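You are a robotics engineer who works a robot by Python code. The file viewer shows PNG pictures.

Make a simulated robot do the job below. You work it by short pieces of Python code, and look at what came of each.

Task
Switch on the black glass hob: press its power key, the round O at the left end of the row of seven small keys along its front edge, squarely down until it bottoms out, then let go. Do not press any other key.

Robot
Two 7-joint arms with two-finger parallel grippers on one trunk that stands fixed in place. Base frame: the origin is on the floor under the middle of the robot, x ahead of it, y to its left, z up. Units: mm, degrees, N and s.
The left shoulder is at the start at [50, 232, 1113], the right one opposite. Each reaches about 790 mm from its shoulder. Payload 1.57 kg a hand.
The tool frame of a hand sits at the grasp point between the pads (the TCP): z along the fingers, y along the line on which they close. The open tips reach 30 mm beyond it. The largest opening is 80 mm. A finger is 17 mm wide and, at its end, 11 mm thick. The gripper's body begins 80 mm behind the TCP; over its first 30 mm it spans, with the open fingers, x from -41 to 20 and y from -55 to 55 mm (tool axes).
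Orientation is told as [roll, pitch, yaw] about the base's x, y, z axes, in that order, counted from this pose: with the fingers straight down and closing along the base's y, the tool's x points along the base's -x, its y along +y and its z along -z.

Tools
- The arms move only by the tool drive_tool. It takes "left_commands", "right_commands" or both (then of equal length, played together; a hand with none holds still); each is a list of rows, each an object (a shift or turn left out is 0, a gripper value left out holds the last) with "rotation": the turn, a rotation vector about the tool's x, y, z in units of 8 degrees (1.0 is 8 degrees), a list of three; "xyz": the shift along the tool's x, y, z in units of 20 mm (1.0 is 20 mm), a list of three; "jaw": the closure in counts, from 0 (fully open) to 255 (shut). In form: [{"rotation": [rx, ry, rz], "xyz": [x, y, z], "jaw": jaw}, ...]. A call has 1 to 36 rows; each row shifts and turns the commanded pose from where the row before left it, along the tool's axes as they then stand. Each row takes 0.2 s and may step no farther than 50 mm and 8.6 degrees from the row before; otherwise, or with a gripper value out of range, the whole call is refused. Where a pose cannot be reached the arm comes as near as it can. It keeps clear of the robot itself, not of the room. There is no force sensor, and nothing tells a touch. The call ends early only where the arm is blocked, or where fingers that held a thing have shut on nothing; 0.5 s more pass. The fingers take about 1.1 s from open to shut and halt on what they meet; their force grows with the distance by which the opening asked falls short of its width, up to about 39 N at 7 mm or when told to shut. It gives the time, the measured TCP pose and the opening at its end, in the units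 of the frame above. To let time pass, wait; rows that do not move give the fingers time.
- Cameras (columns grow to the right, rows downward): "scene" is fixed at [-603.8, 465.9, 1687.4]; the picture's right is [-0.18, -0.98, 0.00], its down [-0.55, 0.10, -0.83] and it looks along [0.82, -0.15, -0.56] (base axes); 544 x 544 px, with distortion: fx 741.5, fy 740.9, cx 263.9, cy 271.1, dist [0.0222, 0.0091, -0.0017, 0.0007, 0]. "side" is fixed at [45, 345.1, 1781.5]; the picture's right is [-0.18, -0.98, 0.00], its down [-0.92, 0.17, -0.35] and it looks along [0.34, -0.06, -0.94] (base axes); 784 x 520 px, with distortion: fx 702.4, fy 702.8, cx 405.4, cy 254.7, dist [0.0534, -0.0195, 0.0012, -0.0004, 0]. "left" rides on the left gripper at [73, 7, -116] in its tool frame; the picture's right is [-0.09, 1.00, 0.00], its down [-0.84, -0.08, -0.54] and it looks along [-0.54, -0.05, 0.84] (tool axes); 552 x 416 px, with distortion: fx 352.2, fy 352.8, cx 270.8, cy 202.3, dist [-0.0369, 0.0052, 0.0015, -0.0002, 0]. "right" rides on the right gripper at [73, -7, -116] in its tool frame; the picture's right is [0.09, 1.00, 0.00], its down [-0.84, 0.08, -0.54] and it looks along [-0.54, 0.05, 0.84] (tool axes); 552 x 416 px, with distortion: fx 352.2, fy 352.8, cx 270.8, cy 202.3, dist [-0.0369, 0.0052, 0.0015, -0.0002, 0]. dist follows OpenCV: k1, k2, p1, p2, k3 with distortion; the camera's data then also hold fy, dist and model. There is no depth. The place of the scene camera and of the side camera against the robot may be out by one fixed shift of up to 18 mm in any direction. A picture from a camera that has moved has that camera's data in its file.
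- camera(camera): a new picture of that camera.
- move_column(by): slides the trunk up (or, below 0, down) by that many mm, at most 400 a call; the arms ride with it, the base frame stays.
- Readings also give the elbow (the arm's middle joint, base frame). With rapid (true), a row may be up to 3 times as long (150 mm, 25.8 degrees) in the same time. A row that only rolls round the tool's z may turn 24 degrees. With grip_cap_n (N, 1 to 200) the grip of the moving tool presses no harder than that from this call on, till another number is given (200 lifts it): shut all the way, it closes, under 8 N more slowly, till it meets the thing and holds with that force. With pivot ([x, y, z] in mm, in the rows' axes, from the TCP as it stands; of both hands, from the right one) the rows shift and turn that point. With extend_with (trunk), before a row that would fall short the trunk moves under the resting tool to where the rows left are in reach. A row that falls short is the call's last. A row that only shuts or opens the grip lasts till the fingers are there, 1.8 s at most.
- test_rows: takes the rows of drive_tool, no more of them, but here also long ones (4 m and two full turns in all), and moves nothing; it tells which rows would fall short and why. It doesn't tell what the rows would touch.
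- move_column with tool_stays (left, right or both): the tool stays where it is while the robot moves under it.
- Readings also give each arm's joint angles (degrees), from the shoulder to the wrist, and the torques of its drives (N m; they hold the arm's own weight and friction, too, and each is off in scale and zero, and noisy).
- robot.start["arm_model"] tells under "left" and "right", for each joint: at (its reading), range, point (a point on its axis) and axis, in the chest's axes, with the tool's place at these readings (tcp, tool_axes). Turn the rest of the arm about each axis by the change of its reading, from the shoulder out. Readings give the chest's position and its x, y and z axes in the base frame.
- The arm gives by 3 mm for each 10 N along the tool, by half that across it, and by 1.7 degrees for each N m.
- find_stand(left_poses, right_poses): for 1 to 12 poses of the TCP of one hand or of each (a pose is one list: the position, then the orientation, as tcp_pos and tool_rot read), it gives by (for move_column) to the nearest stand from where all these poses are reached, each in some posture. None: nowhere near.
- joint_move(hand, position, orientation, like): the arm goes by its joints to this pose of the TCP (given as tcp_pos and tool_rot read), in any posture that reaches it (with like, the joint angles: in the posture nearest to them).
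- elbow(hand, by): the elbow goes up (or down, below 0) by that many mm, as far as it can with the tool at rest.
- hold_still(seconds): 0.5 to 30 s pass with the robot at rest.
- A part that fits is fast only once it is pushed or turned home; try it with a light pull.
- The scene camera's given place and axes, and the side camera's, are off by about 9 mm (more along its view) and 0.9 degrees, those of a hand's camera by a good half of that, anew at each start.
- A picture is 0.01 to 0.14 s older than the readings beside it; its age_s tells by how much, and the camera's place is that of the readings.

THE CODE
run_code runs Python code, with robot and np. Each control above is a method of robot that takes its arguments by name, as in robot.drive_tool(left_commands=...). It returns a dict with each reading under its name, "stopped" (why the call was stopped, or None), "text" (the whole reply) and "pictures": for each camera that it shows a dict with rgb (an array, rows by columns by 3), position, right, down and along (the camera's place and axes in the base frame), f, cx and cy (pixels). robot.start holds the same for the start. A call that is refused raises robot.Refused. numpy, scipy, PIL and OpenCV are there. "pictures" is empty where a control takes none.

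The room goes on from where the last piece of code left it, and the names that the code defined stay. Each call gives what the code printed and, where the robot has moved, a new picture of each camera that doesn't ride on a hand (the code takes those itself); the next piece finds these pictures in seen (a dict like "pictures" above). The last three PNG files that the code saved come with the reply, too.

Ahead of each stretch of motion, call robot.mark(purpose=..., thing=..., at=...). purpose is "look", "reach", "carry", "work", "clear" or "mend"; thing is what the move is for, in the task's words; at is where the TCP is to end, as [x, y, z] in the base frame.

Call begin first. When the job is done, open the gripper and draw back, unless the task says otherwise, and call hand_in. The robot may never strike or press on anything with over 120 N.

Request:
begin()

```text
The code runs in /workdir/runs/start0.
time: 0.0
left_tcp_pos: [189.8, 290.8, 1228.6]
left_tool_rot: [-0.1, 0.0, -0.1]
left_finger_gap: 80.3
left_joint angles: [19.8, 129.1, 34.0, 111.5, -27.3, 115.2, -137.5]
left_joint torques: [0.68, 5.76, 2.01, -4.64, -0.08, 0.04, 0.03]
left_elbow: [0.9, 453.8, 1300.3]
right_tcp_pos: [345.4, 41.5, 1257.9]
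right_tool_rot: [0.0, 0.0, 0.0]
right_finger_gap: 79.9
right_joint angles: [139.0, -4.6, -87.6, 53.1, 133.3, -115.2, 69.0]
right_joint torques: [6.93, 3.26, 3.52, -3.33, -0.03, 0.0, -0.06]
right_elbow: [240.4, -191.4, 1333.9]
trunk travel left (down, up): [-281.0, 161.0]
chest position: [-0.7, -0.9, 1112.1]
chest axes: [[1.0, -0.0002, 0.0], [0.0002, 1.0, 0.0], [0.0, 0.0, 1.0]]
at 0 s; pictures: scene, side
```

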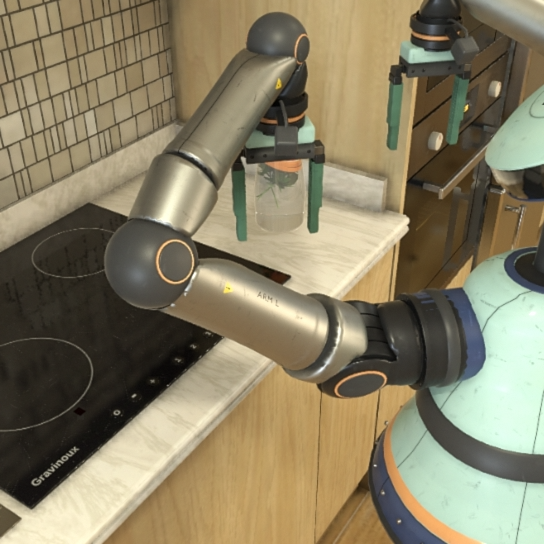

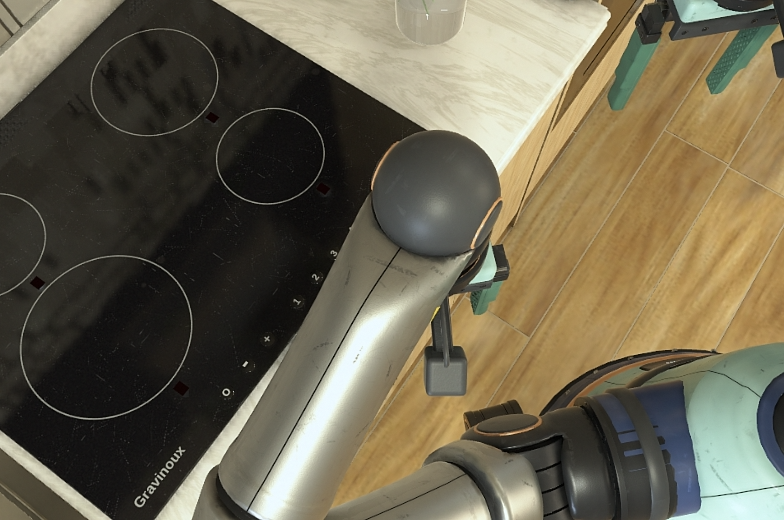

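```python
import cv2, json
from PIL import Image
S=robot.start
print([k for k in S.keys()])
for n,p in S['pictures'].items():
    print(n,{k:(v if k!='rgb' else v.shape) for k,v in p.items()})
def crop(p,x0,y0,x1,y1,s,name):
    im=Image.fromarray(p['rgb'][y0:y1,x0:x1]).resize(((x1-x0)*s,(y1-y0)*s),Image.BICUBIC); im.save(name)
crop(S['pictures']['scene'],60,320,230,450,6,'a.png')
crop(S['pictures']['side'],170,240,360,430,5,'b.png')
L=robot.camera(camera='left')
print(L['text'])
pl=L['pictures']['left']
print({k:(v if k!='rgb' else v.shape) for k,v in pl.items()})
Image.fromarray(pl['rgb']).resize((1104,832),Image.BICUBIC).save('c.png')
print(S['arm_model'])
```

```text
['stopped', 'text', 'time', 'left_tcp_pos', 'left_tool_rot', 'left_finger_gap', 'left_joint angles', 'left_joint torques', 'left_elbow', 'right_tcp_pos', 'right_tool_rot', 'right_finger_gap', 'right_joint angles', 'right_joint torques', 'right_elbow', 'trunk travel left (down, up)', 'chest position', 'chest axes', 'pictures', 'arm_model']
scene {'position': array([-603.8,  465.9, 1687.4]), 'right': array([-0.1787, -0.9839,  0.    ]), 'down': array([-0.5476,  0.0994, -0.8308]), 'along': array([ 0.8175, -0.1484, -0.5565]), 'f': 741.5, 'cx': 263.9, 'cy': 271.1, 'fy': 740.9, 'dist': array([ 0.0222,  0.0091, -0.0017,  0.0007,  0.    ]), 'model': 'radial', 'age_s': 0.031, 'rgb': (544, 544, 3)}
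right {'position': array([ 271.5,   34.9, 1371.7]), 'right': array([-0.0908,  0.9958,  0.0016]), 'down': array([0.8365, 0.0754, 0.5427]), 'along': array([ 0.5404,  0.0506, -0.8399]), 'f': 352.2, 'cx': 270.8, 'cy': 202.3, 'fy': 352.8, 'dist': array([-0.0369,  0.0052,  0.0015, -0.0002,  0.    ]), 'model': 'radial', 'age_s': 0.028, 'rgb': (416, 552, 3)}
left {'position': array([ 116. ,  297. , 1343.1]), 'right': array([ 9.250e-02,  9.958e-01, -1.000e-04]), 'down': array([ 0.8369, -0.0778,  0.5418]), 'along': array([ 0.5395, -0.0503, -0.8405]), 'f': 352.2, 'cx': 270.8, 'cy': 202.3, 'fy': 352.8, 'dist': array([-0.0369,  0.0052,  0.0015, -0.0002,  0.    ]), 'model': 'radial', 'age_s': 0.029, 'rgb': (416, 552, 3)}
side {'position': array([  45. ,  345.1, 1781.5]), 'right': array([-0.1805, -0.9836,  0.    ]), 'down': array([-0.9225,  0.1693, -0.3469]), 'along': array([ 0.3412, -0.0626, -0.9379]), 'f': 702.4, 'cx': 405.4, 'cy': 254.7, 'fy': 702.8, 'dist': array([ 0.0534, -0.0195,  0.0012, -0.0004,  0.    ]), 'model': 'radial', 'age_s': 0.025, 'rgb': (520, 784, 3)}
taken
{'position': array([ 116. ,  297. , 1343.1]), 'right': array([ 9.250e-02,  9.958e-01, -1.000e-04]), 'down': array([ 0.8369, -0.0778,  0.5418]), 'along': array([ 0.5395, -0.0503, -0.8405]), 'f': 352.2, 'cx': 270.8, 'cy': 202.3, 'fy': 352.8, 'dist': array([-0.0369,  0.0052,  0.0015, -0.0002,  0.    ]), 'model': 'radial', 'age_s': 0.029, 'rgb': (416, 552, 3)}
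{'left': {'at': [19.84, 129.06, 34.01, 111.46, -27.26, 115.16, -137.46], 'range': [[-66.0, 170.0], [-23.0, 147.0], [-147.0, 147.0], [2.0, 144.0], [-164.0, 164.0], [-115.0, 115.0], [-172.0, 172.0]], 'point': [[50.0, 167.7, 0.0], [50.0, 232.1, 0.0], [31.1, 300.7, 52.4], [-0.3, 453.7, 188.4], [61.1, 409.8, 243.2], [190.3, 291.1, 325.6], [190.3, 291.1, 270.6]], 'axis': [[0.0, -1.0, 0.0], [0.9407, 0.0, 0.3393], [0.2138, -0.7765, -0.5927], [0.7446, 0.5223, -0.4156], [-0.6667, 0.6121, -0.4252], [0.6767, 0.7363, -0.0012], [0.0008, 0.0009, 1.0]], 'slides': [False, False, False, False, False, False, False], 'tcp': [190.2, 290.9, 115.6], 'tool_axes': [[-1.0, 0.0008, 0.0008], [0.0008, 1.0, -0.0009], [-0.0008, -0.0009, -1.0]]}, 'right': {'at': [138.99, -4.63, -87.58, 53.07, 133.31, -115.16, 68.96], 'range': [[-66.0, 170.0], [-23.0, 147.0], [-147.0, 147.0], [2.0, 144.0], [-164.0, 164.0], [-115.0, 115.0], [-172.0, 172.0]], 'point': [[50.0, -167.7, 0.0], [50.0, -232.1, 0.0], [107.8, -225.0, 66.5], [240.9, -188.4, 220.8], [282.0, -122.0, 272.1], [345.1, 41.6, 354.5], [345.1, 41.6, 299.5]], 'axis': [[0.0, -1.0, 0.0], [0.7546, 0.0, -0.6562], [0.654, 0.0808, 0.7521], [-0.7517, -0.0422, 0.6582], [0.3252, 0.8445, 0.4254], [0.9331, -0.3595, 0.0004], [0.0005, 0.0001, -1.0]], 'slides': [False, False, False, False, False, False, False], 'tcp': [345.2, 41.7, 144.5], 'tool_axes': [[-1.0, 0.0006, -0.0005], [0.0006, 1.0, 0.0001], [0.0005, 0.0001, -1.0]]}}
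at 0 s; pictures: a.png, b.png, c.png
```

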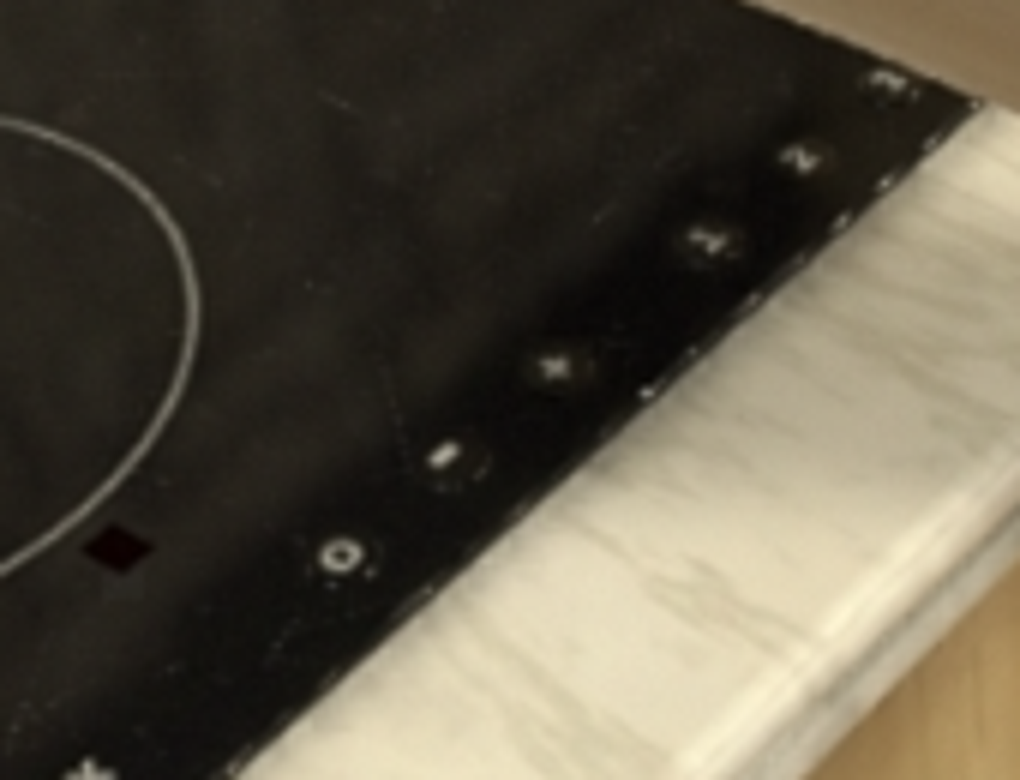

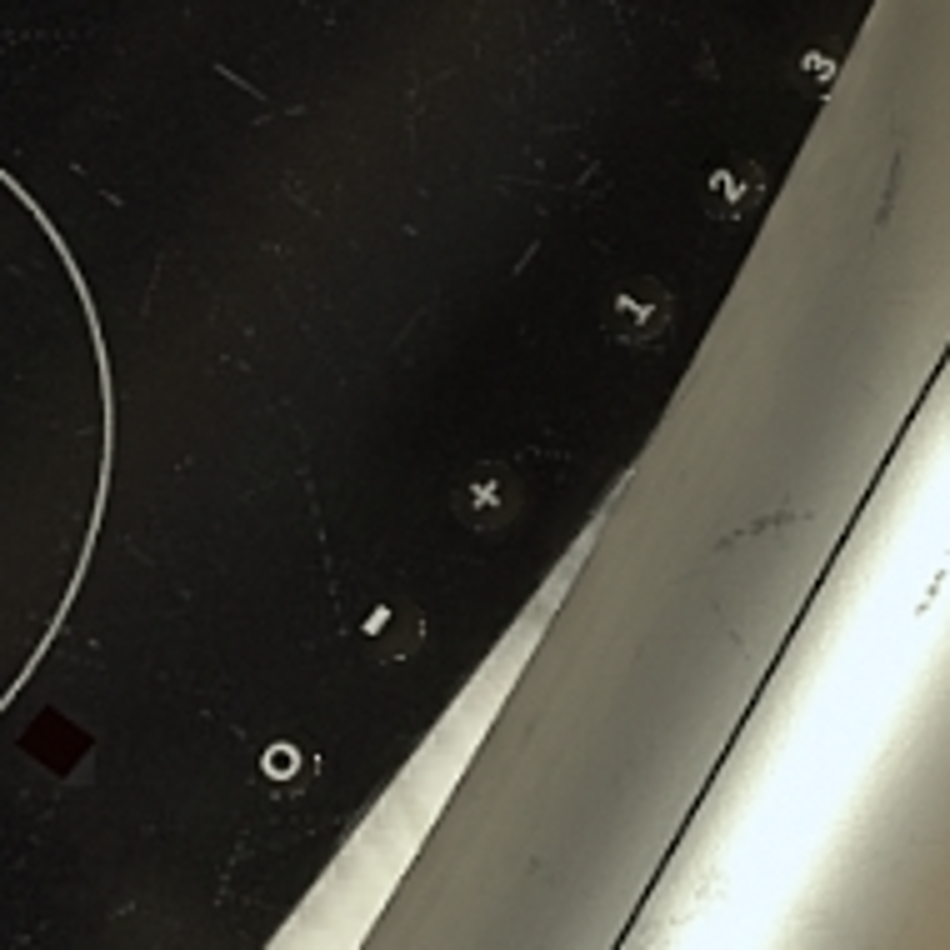

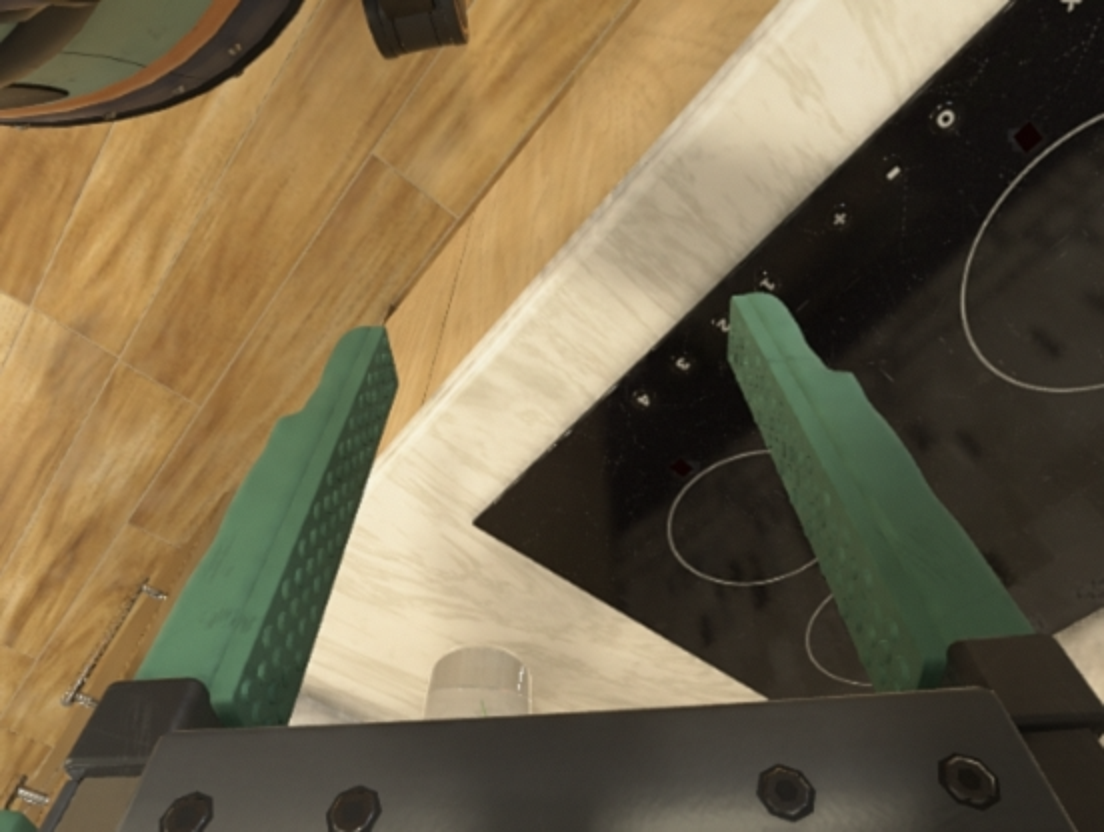

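```python
def KD(p): return np.array([[p['f'],0,p['cx']],[0,p['fy'],p['cy']],[0,0,1.]]),np.array(p['dist'],float)
def Rc(p): return np.array([p['right'],p['down'],p['along']],float)
def ray(p,uv):
    K,D=KD(p); n=cv2.undistortPoints(np.array([[uv]],float),K,D)[0,0]
    d=Rc(p).T@np.array([n[0],n[1],1]); return np.array(p['position'],float),d/np.linalg.norm(d)
def proj(p,X):
    K,D=KD(p); c=Rc(p)@(np.array(X,float)-p['position'])
    return cv2.projectPoints(c[None],np.zeros(3),np.zeros(3),K,D)[0][0,0]
def tri(obs):
    A=np.zeros((3,3));b=np.zeros(3)
    rs=[ray(p,uv) for p,uv in obs]
    for o,d in rs:
        M=np.eye(3)-np.outer(d,d);A+=M;b+=M@o
    X=np.linalg.solve(A,b)
    return X,[round(float(np.linalg.norm(np.cross(X-o,d))),1) for o,d in rs]
def onz(p,uv,z):
    o,d=ray(p,uv); return o+d*(z-o[2])/d[2]
def cen(p,uv,r=6,th=0.35):
    g=p['rgb'].astype(float).mean(2);x,y=int(round(uv[0])),int(round(uv[1]))
    w=g[y-r:y+r+1,x-r:x+r+1];w=w-np.median(w);w=np.clip(w-th*w.max(),0,None)
    yy,xx=np.mgrid[y-r:y+r+1,x-r:x+r+1]
    return np.array([(w*xx).sum()/w.sum(),(w*yy).sum()/w.sum()])
sc=S['pictures']['scene'];sd=S['pictures']['side'];pr=S['pictures']['right']
ks={'O':((116.5,412),(225.8,391.8),(472.5,58.7)),
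'-':((133.5,395.3),(244.7,363.5),(446.3,86)),
'+':((152,380.7),(266.3,338.4),(419.3,108.7)),
'1':((177.5,359.5),(296,301),(383,141.5)),
'3':((207,332.5),(333.3,252.8),(341,181.5))}
for k,(a,b,c) in ks.items():
    a=cen(sc,a,5);b=cen(sd,b,5);c=cen(pl,c,6)
    print(k,a.round(1),b.round(1),c.round(1))
    print('  all',*tri([(sc,a),(sd,b),(pl,c)]),' sc-sd',*tri([(sc,a),(sd,b)]),' sc-l',*tri([(sc,a),(pl,c)]),'sd-l',*tri([(sd,b),(pl,c)]))
Image.fromarray(pr['rgb']).resize((1104,832),Image.BICUBIC).save('a.png')
Image.fromarray(sc['rgb']).resize((1088,1088),Image.BICUBIC).save('b.png')
crop(pl,400,20,552,140,7,'c.png')
```

```text
O [116.4 412.3] [225.8 391.9] [472.4  58.8]
  all [225.04630088 538.18165851 893.57510402] [2.1, 3.9, 5.8]  sc-sd [229.0958114  539.74818427 892.24937583] [0.2, 0.2]  sc-l [220.73292076 536.2847233  897.07008631] [3.5, 3.5] sd-l [227.94349306 543.4543051  876.92884801] [4.3, 4.3]
- [133.5 395.4] [244.9 363.6] [446.3  86.1]
  all [256.22393222 511.37223896 894.01080046] [2.6, 3.8, 6.1]  sc-sd [260.10042662 512.8985895  893.34155194] [0.1, 0.1]  sc-l [251.52027338 509.58724363 897.93723621] [3.9, 3.9] sd-l [261.27609399 517.50987816 871.82456957] [4.0, 4.0]
+ [152.1 380.7] [266.6 338.4] [419.5 108.9]
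  all [283.67835115 481.03534591 894.22968782] [3.2, 3.6, 6.5]  sc-sd [287.407854   482.59207464 894.1251829 ] [0.4, 0.4]  sc-l [278.46864409 479.4284354  898.70071683] [4.3, 4.3] sd-l [291.64157892 487.66524101 865.35693964] [3.6, 3.6]
1 [177.8 359.7] [296.6 301. ] [382. 145.]
  all [329.59461766 436.70774324 891.84982563] [3.4, 1.8, 5.1]  sc-sd [329.86848488 438.47544105 894.73777053] [0.5, 0.5]  sc-l [327.39438751 435.60122646 893.86690103] [4.2, 4.2] sd-l [340.6858824  441.63497889 860.35402266] [0.1, 0.1]
3 [208.5 329.2] [334.3 253.3] [340.6 181.7]
  all [378.31778157 378.25478774 907.54466069] [5.5, 3.5, 8.5]  sc-sd [381.37370638 380.53772671 909.82427354] [1.5, 1.5]  sc-l [368.75987509 377.33698634 916.0121414 ] [6.4, 6.4] sd-l [402.81430541 381.92662445 852.24942188] [0.7, 0.7]
at 0 s; pictures: a.png, b.png, c.png
```

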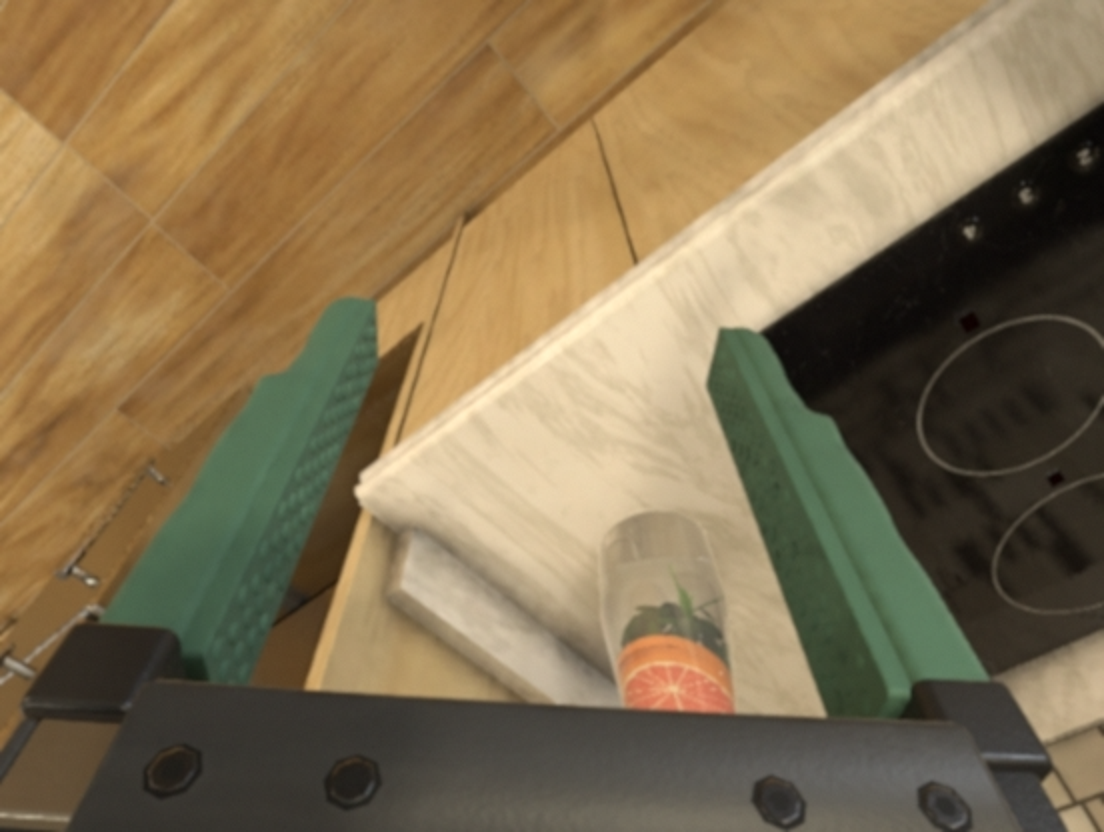

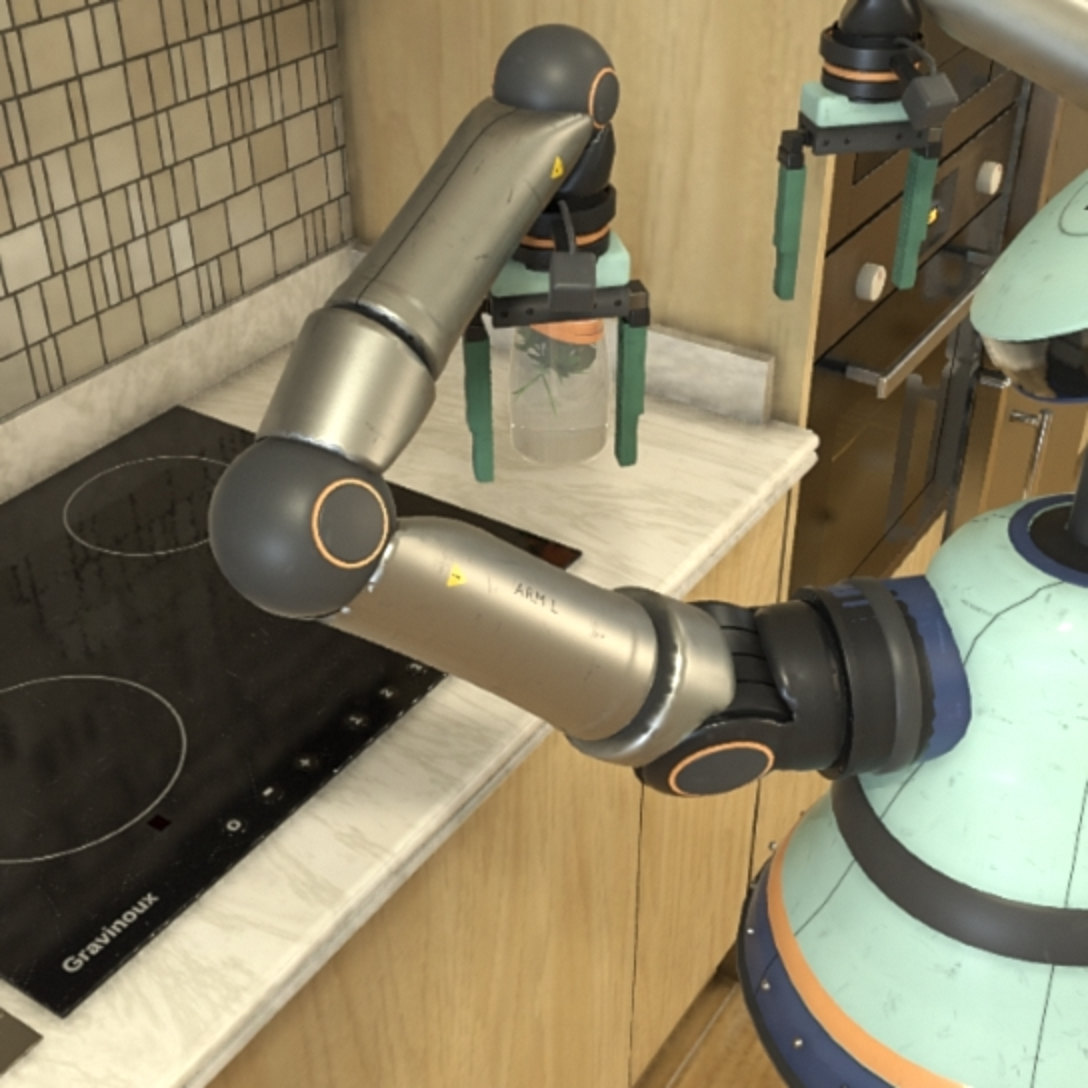

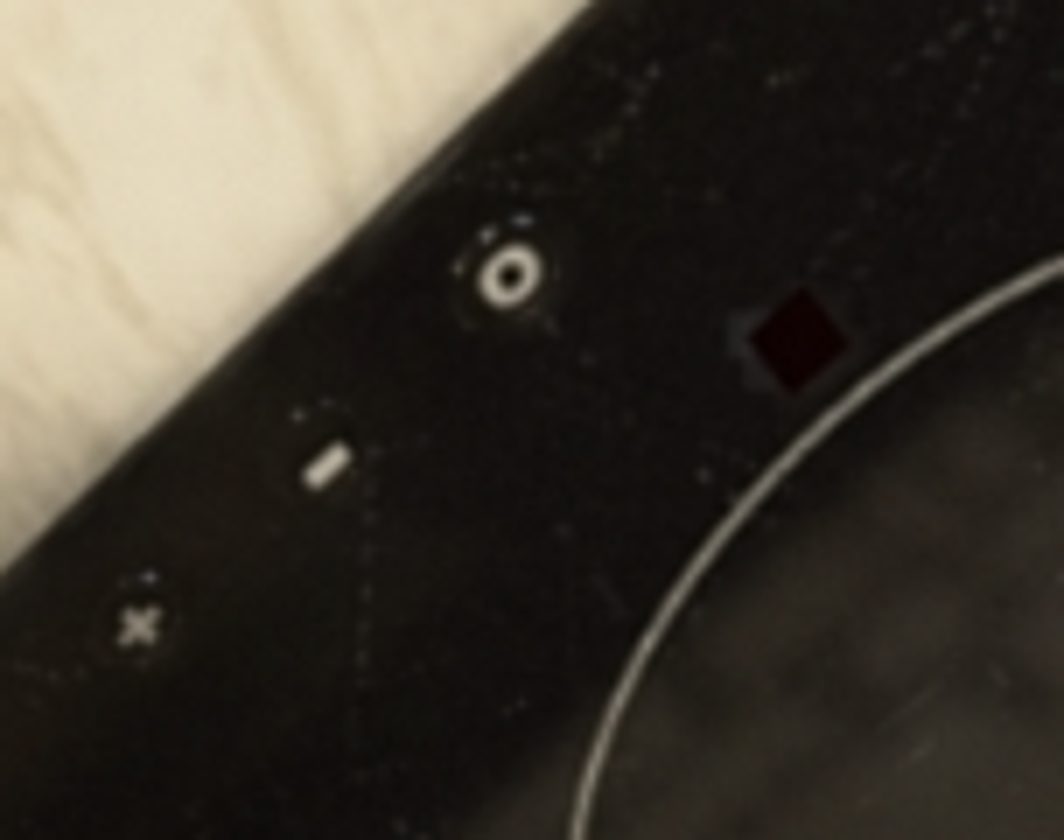

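```python
from scipy.spatial.transform import Rotation as Rot
R0=np.diag([-1.,1,-1])
def RT(rpy): return Rot.from_euler('xyz',rpy,degrees=True).as_matrix()@R0
def rows_from(p0,r0,poses,jaws=None):
    rows=[];p=np.array(p0,float);R=r0
    for i,(q,Q) in enumerate(poses):
        row={'xyz':list(map(float,R.T@(q-p)/20)),'rotation':list(map(float,Rot.from_matrix(R.T@Q).as_rotvec(degrees=True)/8))}
        if jaws is not None and jaws[i] is not None: row['jaw']=int(jaws[i])
        rows.append(row);p=np.array(q,float);R=Q
    return rows
def ease(n): 
    t=np.arange(1,n+1)/n; return (1-np.cos(np.pi*t))/2
def path(p0,r0,p1,r1,n,via=None):
    p0=np.array(p0,float);p1=np.array(p1,float);rv=Rot.from_matrix(r0.T@r1).as_rotvec()
    c=(p0+p1)/2 if via is None else np.array(via,float)
    return [((1-s)**2*p0+2*s*(1-s)*c+s*s*p1, r0@Rot.from_rotvec(rv*s).as_matrix()) for s in ease(n)]
p0=S['left_tcp_pos'];r0=RT(S['left_tool_rot'])
for yaw in (0,20,45):
    r1=RT([0,0,yaw])
    ps=path(p0,r0,[226,538,1000],r1,12,via=[218,490,1150])+path([226,538,1000],r1,[226,538,912],r1,6)
    print(yaw,robot.test_rows(left_commands=rows_from(p0,r0,ps))['text'])
# finger tip corners in hand picture
for x in (-8.5,8.5):
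    for y in (-51,-40,40,51):
        print(x,y,proj(pl,np.array(p0)+r0@np.array([x,y,30])).round(1))
print(r0.T@(pl['position']-p0), (Rc(pl)@r0).round(4))
crop(pl,130,130,230,230,9,'a.png');crop(pl,340,120,440,220,9,'b.png')
```

```text
0 left hand would fall short: row 8, 9, 10, 11, 15, 16, 17 (row 8: joint 6, 7 at its end (1 is at the shoulder); short by 11.0 mm and 0.0 degrees; another posture of the arm reaches the last pose; with extend_with the robot looks for a place from which the rows are in reach)
20 every row is in reach
45 every row is in reach
-8.5 -51 [167.9 191.9]
-8.5 -40 [190.4 190.1]
-8.5 40 [358.9 176.6]
-8.5 51 [382.6 174.7]
8.5 -51 [158.7 160. ]
8.5 -40 [182.4 157.9]
8.5 40 [360.6 142.9]
8.5 51 [385.5 140.9]
[  73.81070863    5.87133598 -114.51042182] [[-0.0908  0.996  -0.0016]
 [-0.837  -0.0773 -0.5417]
 [-0.5396 -0.0479  0.8406]]
at 0 s; pictures: scene, side, a.png, b.png
```

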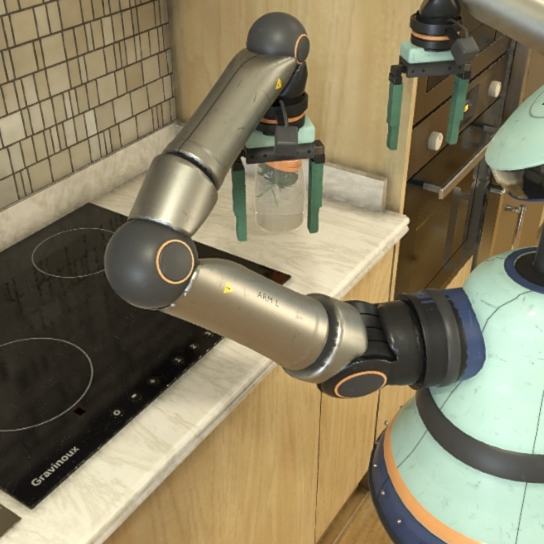

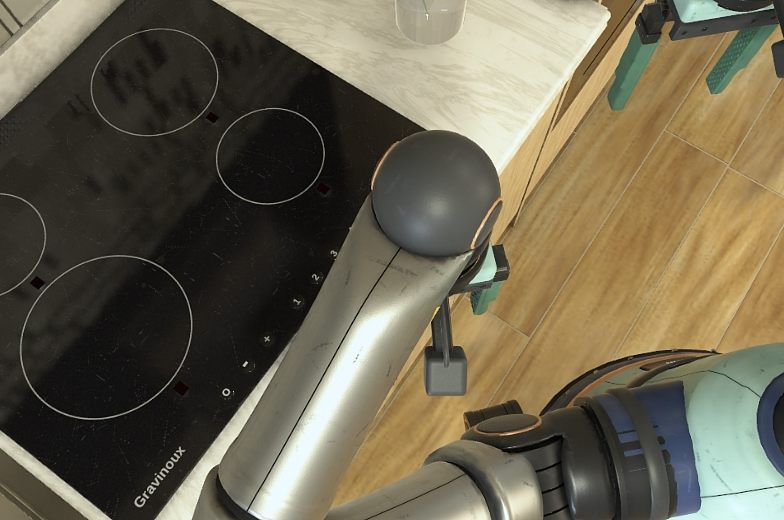

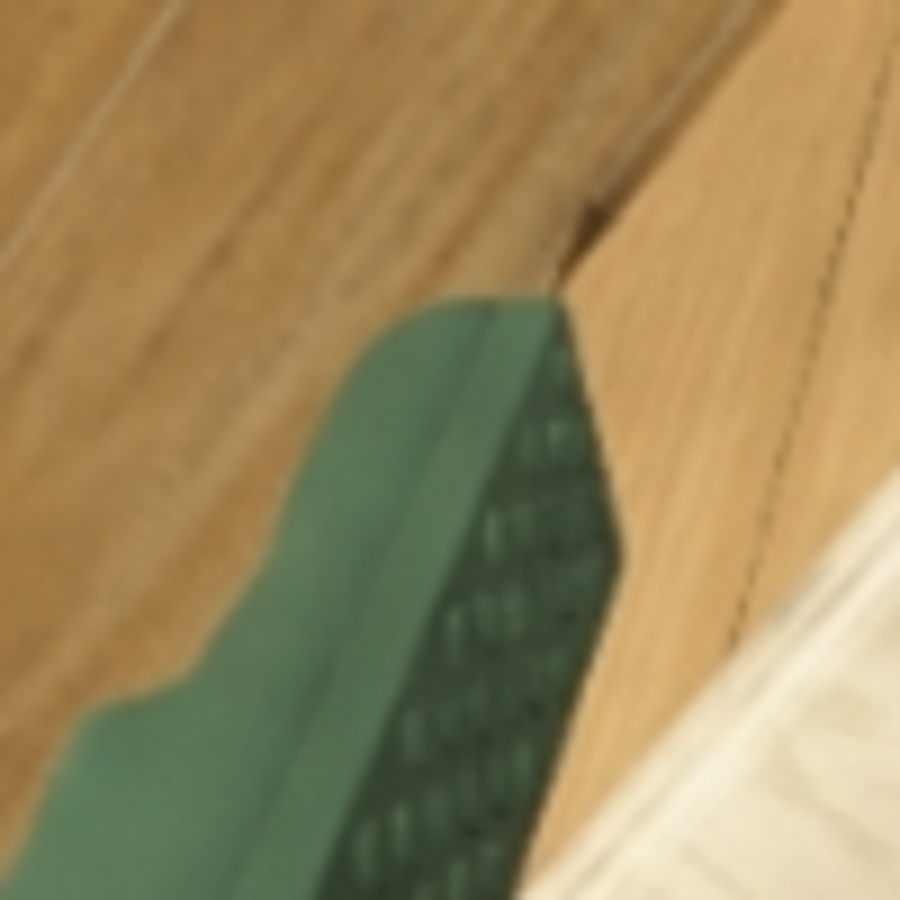

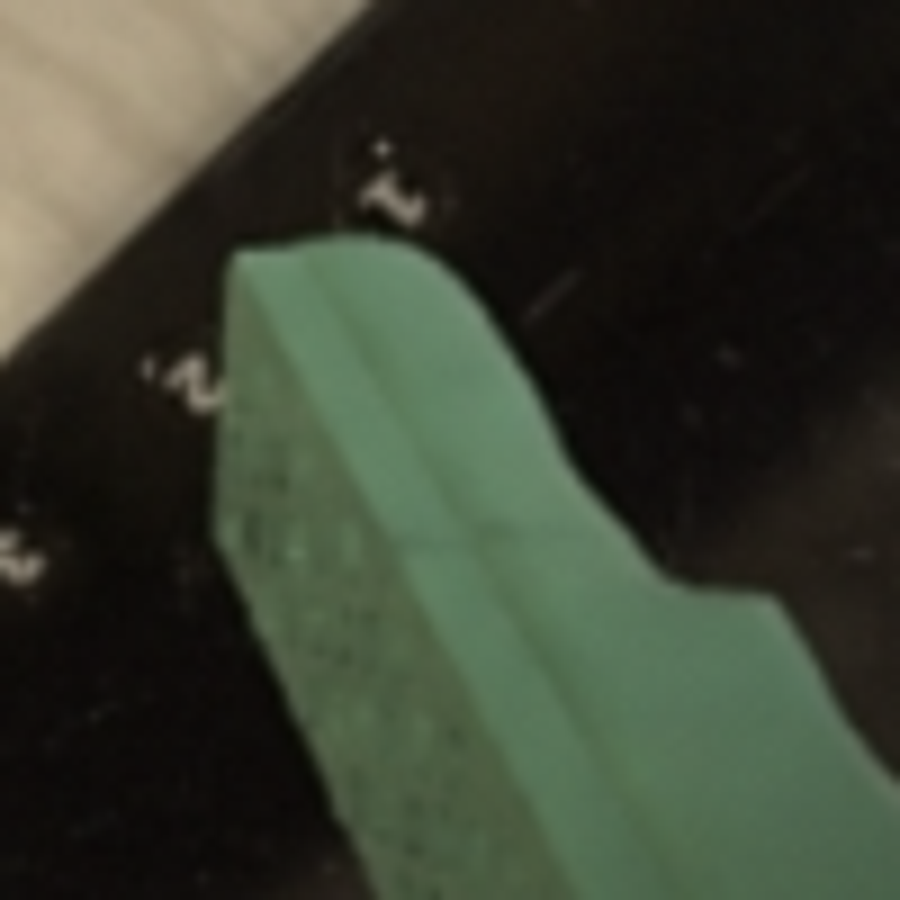

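```python
r1=RT([0,0,45]);tgt=[225,537,976]
ps=path(p0,r0,tgt,r1,14,via=[221,510,1130])
rows=rows_from(p0,r0,ps,jaws=[min(255,32*(i+1)) for i in range(14)])
print(max(np.linalg.norm(r['xyz'])*20 for r in rows))
t=robot.test_rows(left_commands=rows)['text'];print(t)
if 'every row is in reach' in t:
    robot.mark(purpose='reach',thing='power key of the hob',at=tgt)
    M1=robot.drive_tool(left_commands=rows);print(M1['text'])
    C1=robot.camera(camera='left');p1=C1['pictures']['left']
    print({k:v for k,v in p1.items() if k!='rgb'})
    Image.fromarray(p1['rgb']).resize((1104,832),Image.BICUBIC).save('c.png')
```

```text
41.277108856843434
every row is in reach
time: 3.3
left_tcp_pos: [226.1, 537.0, 975.6]
left_tool_rot: [0.2, 0.2, 45.0]
left_finger_gap: 0.1
left_joint angles: [47.6, 123.5, -53.7, 111.3, -69.9, 81.6, -141.4]
left_joint torques: [0.03, 7.15, 4.92, -2.68, -0.15, 0.01, 0.06]
left_elbow: [-53.0, 487.3, 1219.1]
right_tcp_pos: [345.3, 41.4, 1257.9]
right_tool_rot: [0.0, 0.0, -0.1]
right_finger_gap: 79.9
right_joint angles: [139.0, -4.6, -87.6, 53.1, 133.3, -115.2, 69.0]
right_joint torques: [6.77, 2.58, 3.65, -3.5, -0.03, -0.02, -0.07]
right_elbow: [241.2, -189.5, 1336.8]
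left joints allow a turn about the tool's z of: [30.0, -330.0]
trunk travel left (down, up): [-281.0, 161.0]
chest position: [-0.8, -1.0, 1112.2]
chest axes: [[1.0, 0.0, 0.0001], [0.0, 1.0, 0.0001], [-0.0001, -0.0001, 1.0]]
{'position': array([ 168.6,  488.4, 1090.7]), 'right': array([-0.6404,  0.768 ,  0.0039]), 'down': array([0.6483, 0.5378, 0.5389]), 'along': array([ 0.4117,  0.3477, -0.8423]), 'f': 352.2, 'cx': 270.8, 'cy': 202.3, 'fy': 352.8, 'dist': array([-0.0369,  0.0052,  0.0015, -0.0002,  0.    ]), 'model': 'radial', 'age_s': 0.031}
at 3 s; pictures: scene, side, c.png
```

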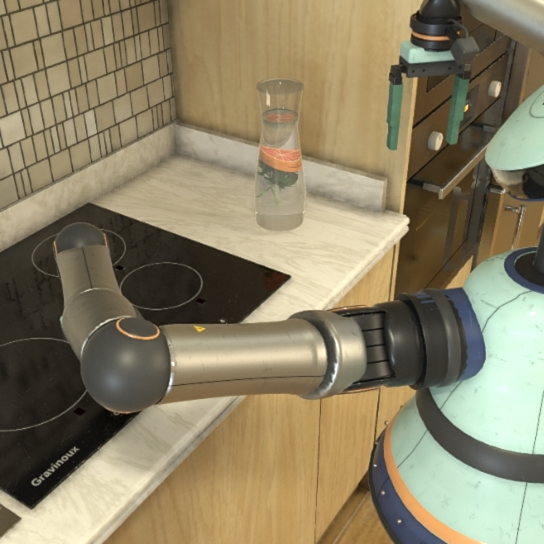

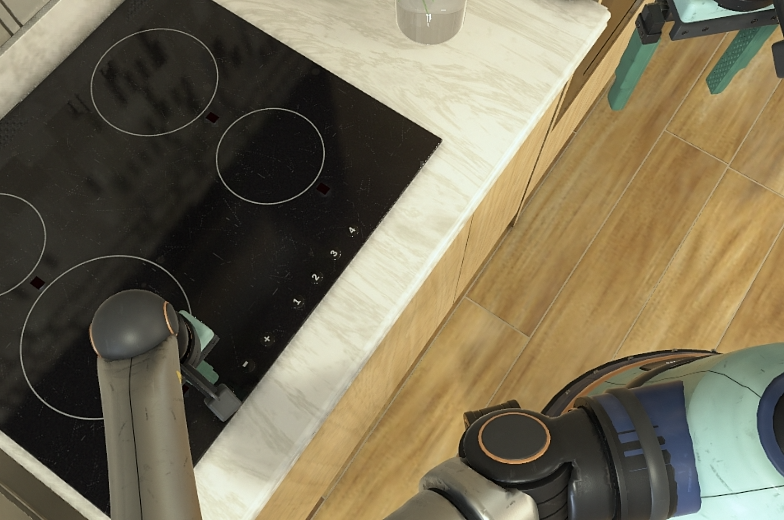

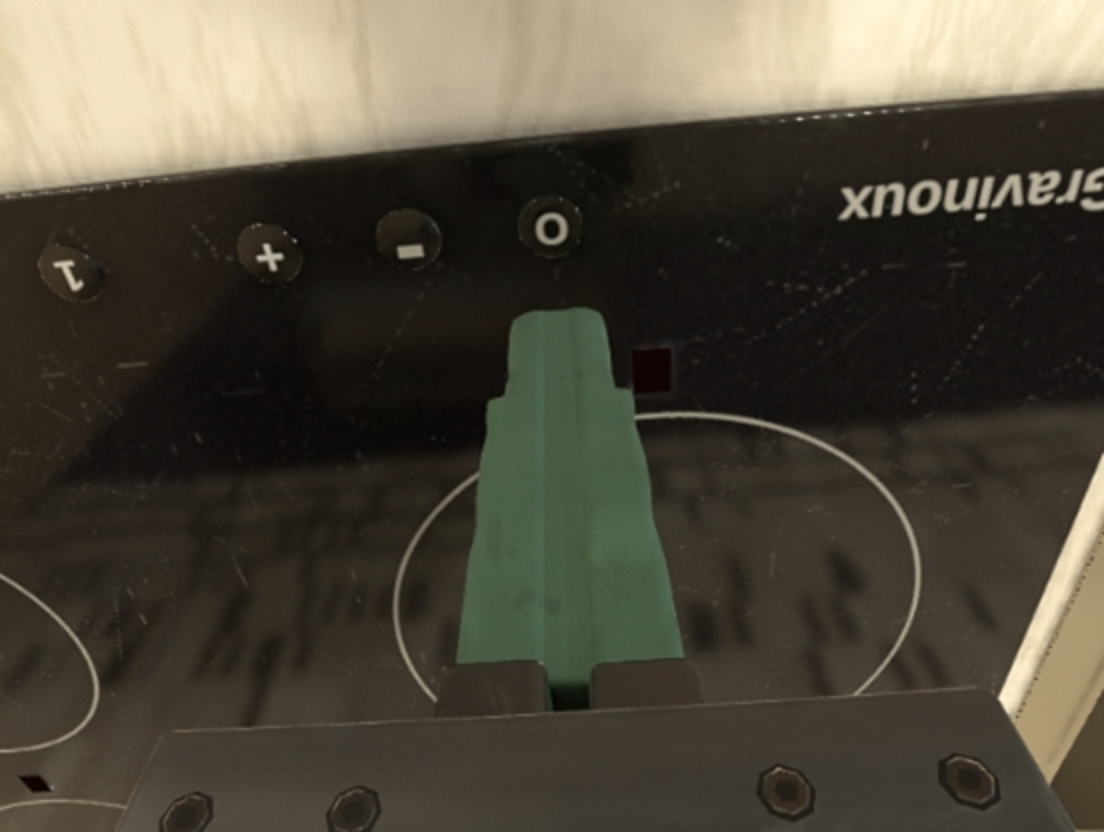

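```python
def cropg(p,x0,y0,x1,y1,s,name,g=0.55):
    a=(255*(p['rgb'][y0:y1,x0:x1]/255.)**g).astype(np.uint8)
    Image.fromarray(a).resize(((x1-x0)*s,(y1-y0)*s),Image.BICUBIC).save(name)
cropg(p1,180,85,350,210,6,'a.png')
sd1=seen['side'];sc1=seen['scene']
def cenred(p,uv,r):
    x,y=int(round(uv[0])),int(round(uv[1]))
    w=cv2.GaussianBlur(p['rgb'][:,:,1].astype(float),(0,0),0.7)[y-r:y+r+1,x-r:x+r+1]
    bg=np.median(np.r_[w[0],w[-1],w[:,0],w[:,-1]]);m=np.clip((bg-w)/(bg-w.min())-0.35,0,0.4)
    yy,xx=np.mgrid[y-r:y+r+1,x-r:x+r+1]
    return np.array([(m*xx).sum()/m.sum(),(m*yy).sum()/m.sum()])
obs={
'O':{'sc':cen(sc,(116.5,412),5),'sd':cen(sd,(225.8,391.8),5),'l0':cen(pl,(472.5,58.7),6),'l1':cen(p1,(275.3,114.5),12)},
'-':{'sc':cen(sc,(133.5,395.3),4),'sd':cen(sd,(244.7,363.5),5),'l0':cen(pl,(446.3,86),6),'l1':cen(p1,(205,125.3),9)},
'+':{'sc':cen(sc,(152,380.7),4),'sd':cen(sd,(266.3,338.4),5),'l0':cen(pl,(419.3,108.7),5),'l1':cen(p1,(134.5,128.5),10)},
'1':{'sc':cen(sc,(177.5,359.5),3),'sd':cen(sd1,(296,301),4),'l1':cen(p1,(34.5,137.5),10)},
'3':{'sd':cen(sd1,(333.5,253),4),'l0':cen(pl,(341,181.5),4),'r':cen(pr,(513,97),4)},
'4':{'sd':cen(sd1,(352,230),4),'l0':cen(pl,(321.5,199.5),4),'r':cen(pr,(485,116),4)},
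'red':{'sc':cenred(sc,(79.3,410.7),9),'sd':cenred(sd,(180.5,387.8),11),'l0':cenred(pl,(513.5,68),11),'l1':cenred(p1,(326,185),13)},
'red2':{'sd':cenred(sd1,(323.5,188.5),10),'l0':cenred(pl,(340.5,233.5),8),'r':cenred(pr,(484.5,161),8)},
'red3':{'sd':cenred(sd1,(212,117.5),9),'l1':cenred(p1,(17,391.5),11),'r':cenred(pr,(527.5,239),6)},
'corner':{'sc':(291.5,276.5),'sd':(442,139.5),'l0':(236,261)},
}
for k,v in obs.items(): print(k,{a:np.round(b,1).tolist() for a,b in v.items()})
for k in ('O','-','+','red'): print(k,tri([(pl,obs[k]['l0']),(p1,obs[k]['l1'])]))
print(RT(M1['left_tool_rot']).T@(p1['position']-M1['left_tcp_pos']), (Rc(p1)@RT(M1['left_tool_rot'])).round(4))
```

```text
O {'sc': [116.4, 412.3], 'sd': [225.8, 391.9], 'l0': [472.4, 58.8], 'l1': [275.4, 113.8]}
- {'sc': [133.5, 395.4], 'sd': [244.9, 363.6], 'l0': [446.3, 86.1], 'l1': [204.7, 125.3]}
+ {'sc': [152.1, 380.7], 'sd': [266.6, 338.4], 'l0': [419.5, 108.9], 'l1': [134.4, 128.0]}
1 {'sc': [177.8, 359.8], 'sd': [296.6, 301.0], 'l1': [34.0, 136.6]}
3 {'sd': [333.6, 252.6], 'l0': [340.5, 181.7], 'r': [512.1, 97.6]}
4 {'sd': [351.5, 229.5], 'l0': [321.5, 199.6], 'r': [484.2, 115.6]}
red {'sc': [79.1, 410.9], 'sd': [180.5, 387.8], 'l0': [513.6, 68.1], 'l1': [325.3, 184.9]}
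red2 {'sd': [322.5, 188.0], 'l0': [339.9, 233.3], 'r': [484.3, 160.7]}
red3 {'sd': [211.9, 116.9], 'l1': [17.0, 391.2], 'r': [527.6, 239.1]}
corner {'sc': [291.5, 276.5], 'sd': [442.0, 139.5], 'l0': [236, 261]}
O (array([217.63935071, 532.70430478, 896.62468453]), [1.3, 1.3])
- (array([248.73228114, 505.9713149 , 896.2870271 ]), [1.1, 1.1])
+ (array([275.61413304, 475.33805325, 896.98782819]), [1.0, 1.0])
red (array([235.36526991, 592.07554616, 887.43787552]), [1.2, 1.2])
[  75.42534639    6.6940694  -114.81474886] [[-9.020e-02  9.959e-01 -7.000e-04]
 [-8.368e-01 -7.620e-02 -5.421e-01]
 [-5.399e-01 -4.820e-02  8.403e-01]]
at 3 s; pictures: a.png
```

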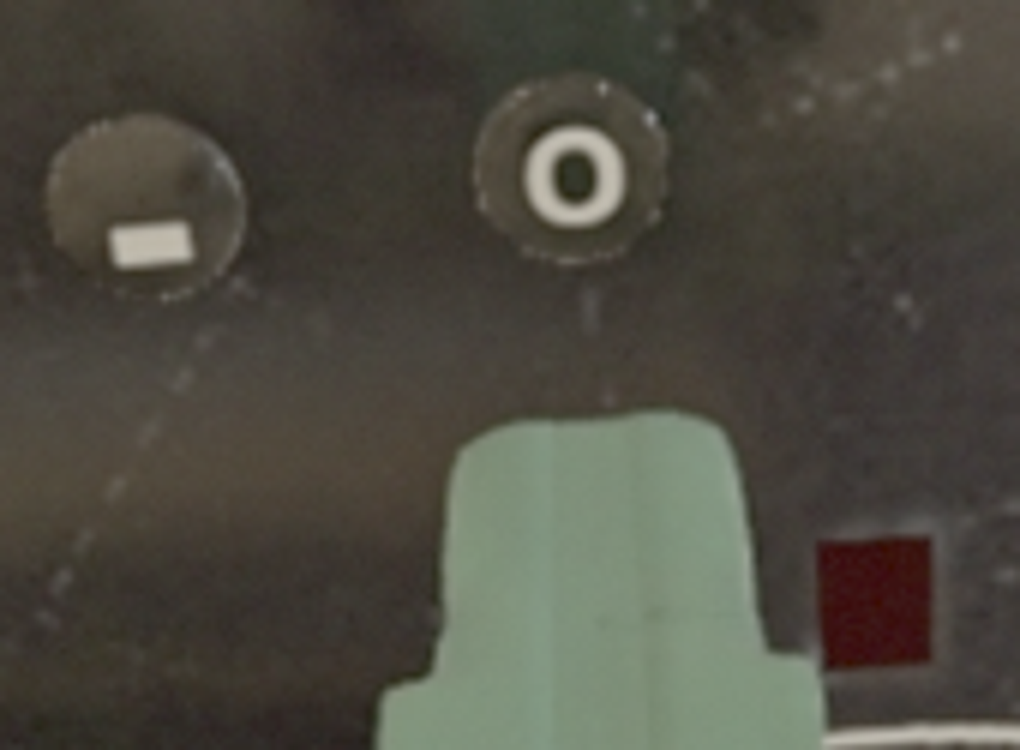

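```python
from scipy.optimize import least_squares
cams={'sc':(sc,'sc'),'sd':(sd,'sd'),'l0':(pl,'l'),'l1':(p1,'l'),'r':(pr,'r')}
Rct=(Rc(p1)@RT(M1['left_tool_rot'])+Rc(pl)@r0)/2
ptool=dict(p1);ptool['position']=np.array([74.,6.6,-115.]);ptool['right'],ptool['down'],ptool['along']=Rct
def adj(p,e):
    q=dict(p);R=Rc(p);q['position']=p['position']+R.T@e[:3]
    q['right'],q['down'],q['along']=Rot.from_rotvec(e[3:6],degrees=True).as_matrix()@R;return q
fing=[((1,-40),(191.7,162.3)),((-1,-40),(198.6,191.9)),((1,40),(365.3,147.5)),((-1,40),(363.3,178.4)),((1,0),(180+590/6-.5,85+419/6-.5))]
def BA(obs,cams,usef=True,verbose=True):
    names=list(obs);G=['sc','sd','l','r'];lv=[c for c in cams if cams[c][1]=='l']
    X0=np.array([tri([(cams[c][0],uv) for c,uv in obs[k].items()])[0] for k in names])
    def un(x):
        E={g:x[6*i:6*i+6] for i,g in enumerate(G)};w=x[24];J={c:x[25+6*i:31+6*i] for i,c in enumerate(lv)}
        return E,w,J,dict(zip(names,x[25+6*len(lv):].reshape(-1,3)))
    def res(x):
        E,w,J,X=un(x);r=[]
        for g in G: r+=list(E[g]/(np.array([8,8,10,.6,.6,.6]) if g in('sc','sd') else np.array([3,3,4,.35,.35,.35])))
        for c in lv: r+=list(J[c]/np.array([.6,.6,.6,.1,.1,.1]))
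        A={c:adj(p,E[g]+J.get(c,0)) for c,(p,g) in cams.items()}
        for k in names:
            for c,uv in obs[k].items(): r+=list((proj(A[c],X[k])-uv)/(1.2 if k=='corner' else .45))
        if usef:
            a=adj(ptool,E['l'])
            for (s,y),uv in fing: r+=list((proj(a,[s*w,y,30])-uv)/1.0)
        r.append((w-8.5)/.7)
        for k in '-+134': r.append((X[k][2]-X['O'][2])/.1)
        for k in ('red2','red3','corner'): r.append((X[k][2]-X['red'][2])/(.2 if k!='corner' else 2))
        return np.array(r)
    o=least_squares(res,np.r_[np.zeros(24),8.5,np.zeros(6*len(lv)),X0.ravel()])
    E,w,J,X=un(o.x);sg=un(np.sqrt(np.diag(np.linalg.inv(o.jac.T@o.jac))))
    if verbose:
        print('chi2',round(2*o.cost,1),len(o.fun)-len(o.x),'w',round(w,2))
        for g in G: print(g,E[g].round(2))
        for k in names: print(k,X[k].round(1),sg[3][k].round(1))
    return E,J,X
E,J,X=BA(obs,cams);_=BA(obs,cams,False)
```

```text
chi2 13.2 56 w 8.13
sc [ 3.8  -0.67  4.29  0.21 -0.44 -0.47]
sd [ 5.2   1.12  2.68  0.5  -0.34  0.22]
l [-3.72 -1.72 -3.42  0.21  0.03  0.09]
r [-0.58 -1.01 -0.91 -0.24  0.24 -0.08]
O [216.  527.2 901.9] [0.8 0.9 1.7]
- [246.7 500.8 901.9] [0.9 0.9 1.7]
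+ [273.7 470.7 901.9] [1.  0.8 1.7]
1 [315.7 427.4 901.9] [1.1 0.9 1.7]
3 [373.2 370.6 901.9] [1.4 1.  1.7]
4 [401.5 342.4 901.9] [1.5 1.  1.7]
red [231.3 581.5 900.4] [0.9 1.2 1.8]
red2 [469.4 371.8 900.4] [1.8 1.2 1.8]
red3 [606.5 510.6 900.4] [2.5 1.7 1.8]
corner [514.2 196.1 900.1] [3.  1.8 2.6]
chi2 9.6 46 w 8.5
sc [ 3.49 -0.62  3.33  0.23 -0.32 -0.35]
sd [ 5.11  1.53  2.96  0.47 -0.17  0.35]
l [-1.89 -0.51 -1.91  0.15 -0.09  0.27]
r [ 0.58 -0.36 -0.01 -0.22  0.14 -0.06]
O [216.3 529.8 900.7] [2.2 2.  3.6]
- [247.1 503.4 900.7] [2.3 1.9 3.7]
+ [274.2 473.4 900.7] [2.3 1.9 3.6]
1 [316.5 430.1 900.7] [2.5 1.9 3.6]
3 [374.1 373.5 900.7] [2.7 2.1 3.7]
4 [402.5 345.3 900.7] [2.8 2.1 3.7]
red [231.5 584.3 898.9] [2.3 2.3 3.8]
red2 [470.5 375.1 898.9] [3.2 2.3 3.8]
red3 [607.9 514.5 898.9] [4.  2.9 3.8]
corner [515.9 199.3 898.7] [4.  2.8 4.2]
at 3 s; pictures: none, as the robot has not moved
```

```python
tgt2=[216,527.3,944]
pa=np.array([225.6,537,975.8])
rows=rows_from(pa,RT([0.1,0.1,45]),path(pa,RT([0.1,0.1,45]),tgt2,r1,5,via=[217,528.3,962]))
robot.mark(purpose='reach',thing='power key of the hob',at=tgt2)
M2=robot.drive_tool(left_commands=rows);print(M2['text'])
C2=robot.camera(camera='left');p2=C2['pictures']['left']
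print({k:v for k,v in p2.items() if k!='rgb'})
Image.fromarray(p2['rgb']).resize((1104,832),Image.BICUBIC).save('c.png')
a2=adj(p2,E['l'])
for k in X: print(k,proj(a2,X[k]).round(1))
cropg(p2,160,100,360,240,5,'a.png')
```

```text
time: 4.8
left_tcp_pos: [214.8, 527.7, 944.8]
left_tool_rot: [0.2, 0.2, 45.0]
left_finger_gap: 0.1
left_joint angles: [48.2, 124.7, -60.2, 115.9, -72.2, 75.2, -140.0]
left_joint torques: [-0.21, 6.93, 4.78, -2.7, -0.12, 0.11, 0.03]
left_elbow: [-60.2, 481.7, 1221.4]
right_tcp_pos: [345.3, 41.4, 1257.9]
right_tool_rot: [0.0, 0.0, 0.0]
right_finger_gap: 79.9
right_joint angles: [139.0, -4.6, -87.6, 53.1, 133.3, -115.2, 69.0]
right_joint torques: [7.07, 2.99, 3.65, -3.41, -0.05, -0.02, -0.05]
right_elbow: [239.9, -189.9, 1335.2]
left joints allow a turn about the tool's z of: [30.0, -340.0]
trunk travel left (down, up): [-281.0, 161.0]
chest position: [-0.8, -1.0, 1112.2]
chest axes: [[1.0, 0.0, 0.0001], [0.0, 1.0, 0.0001], [-0.0001, -0.0001, 1.0]]
{'position': array([ 158.9,  480.2, 1059.7]), 'right': array([-0.64  ,  0.7683,  0.004 ]), 'down': array([0.6484, 0.5373, 0.5394]), 'along': array([ 0.4122,  0.3479, -0.8421]), 'f': 352.2, 'cx': 270.8, 'cy': 202.3, 'fy': 352.8, 'dist': array([-0.0369,  0.0052,  0.0015, -0.0002,  0.    ]), 'model': 'radial', 'age_s': 0.032}
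O [276.4 158.8]
- [198.1 170.7]
+ [120.4 173.5]
1 [ 10.2 181.8]
3 [-124.3  195.2]
4 [-187.   201.1]
red [330.9 230.9]
red2 [-140.8  288.2]
red3 [  4.4 429.1]
corner [-534.6  190.7]
at 5 s; pictures: scene, side, c.png, a.png
```

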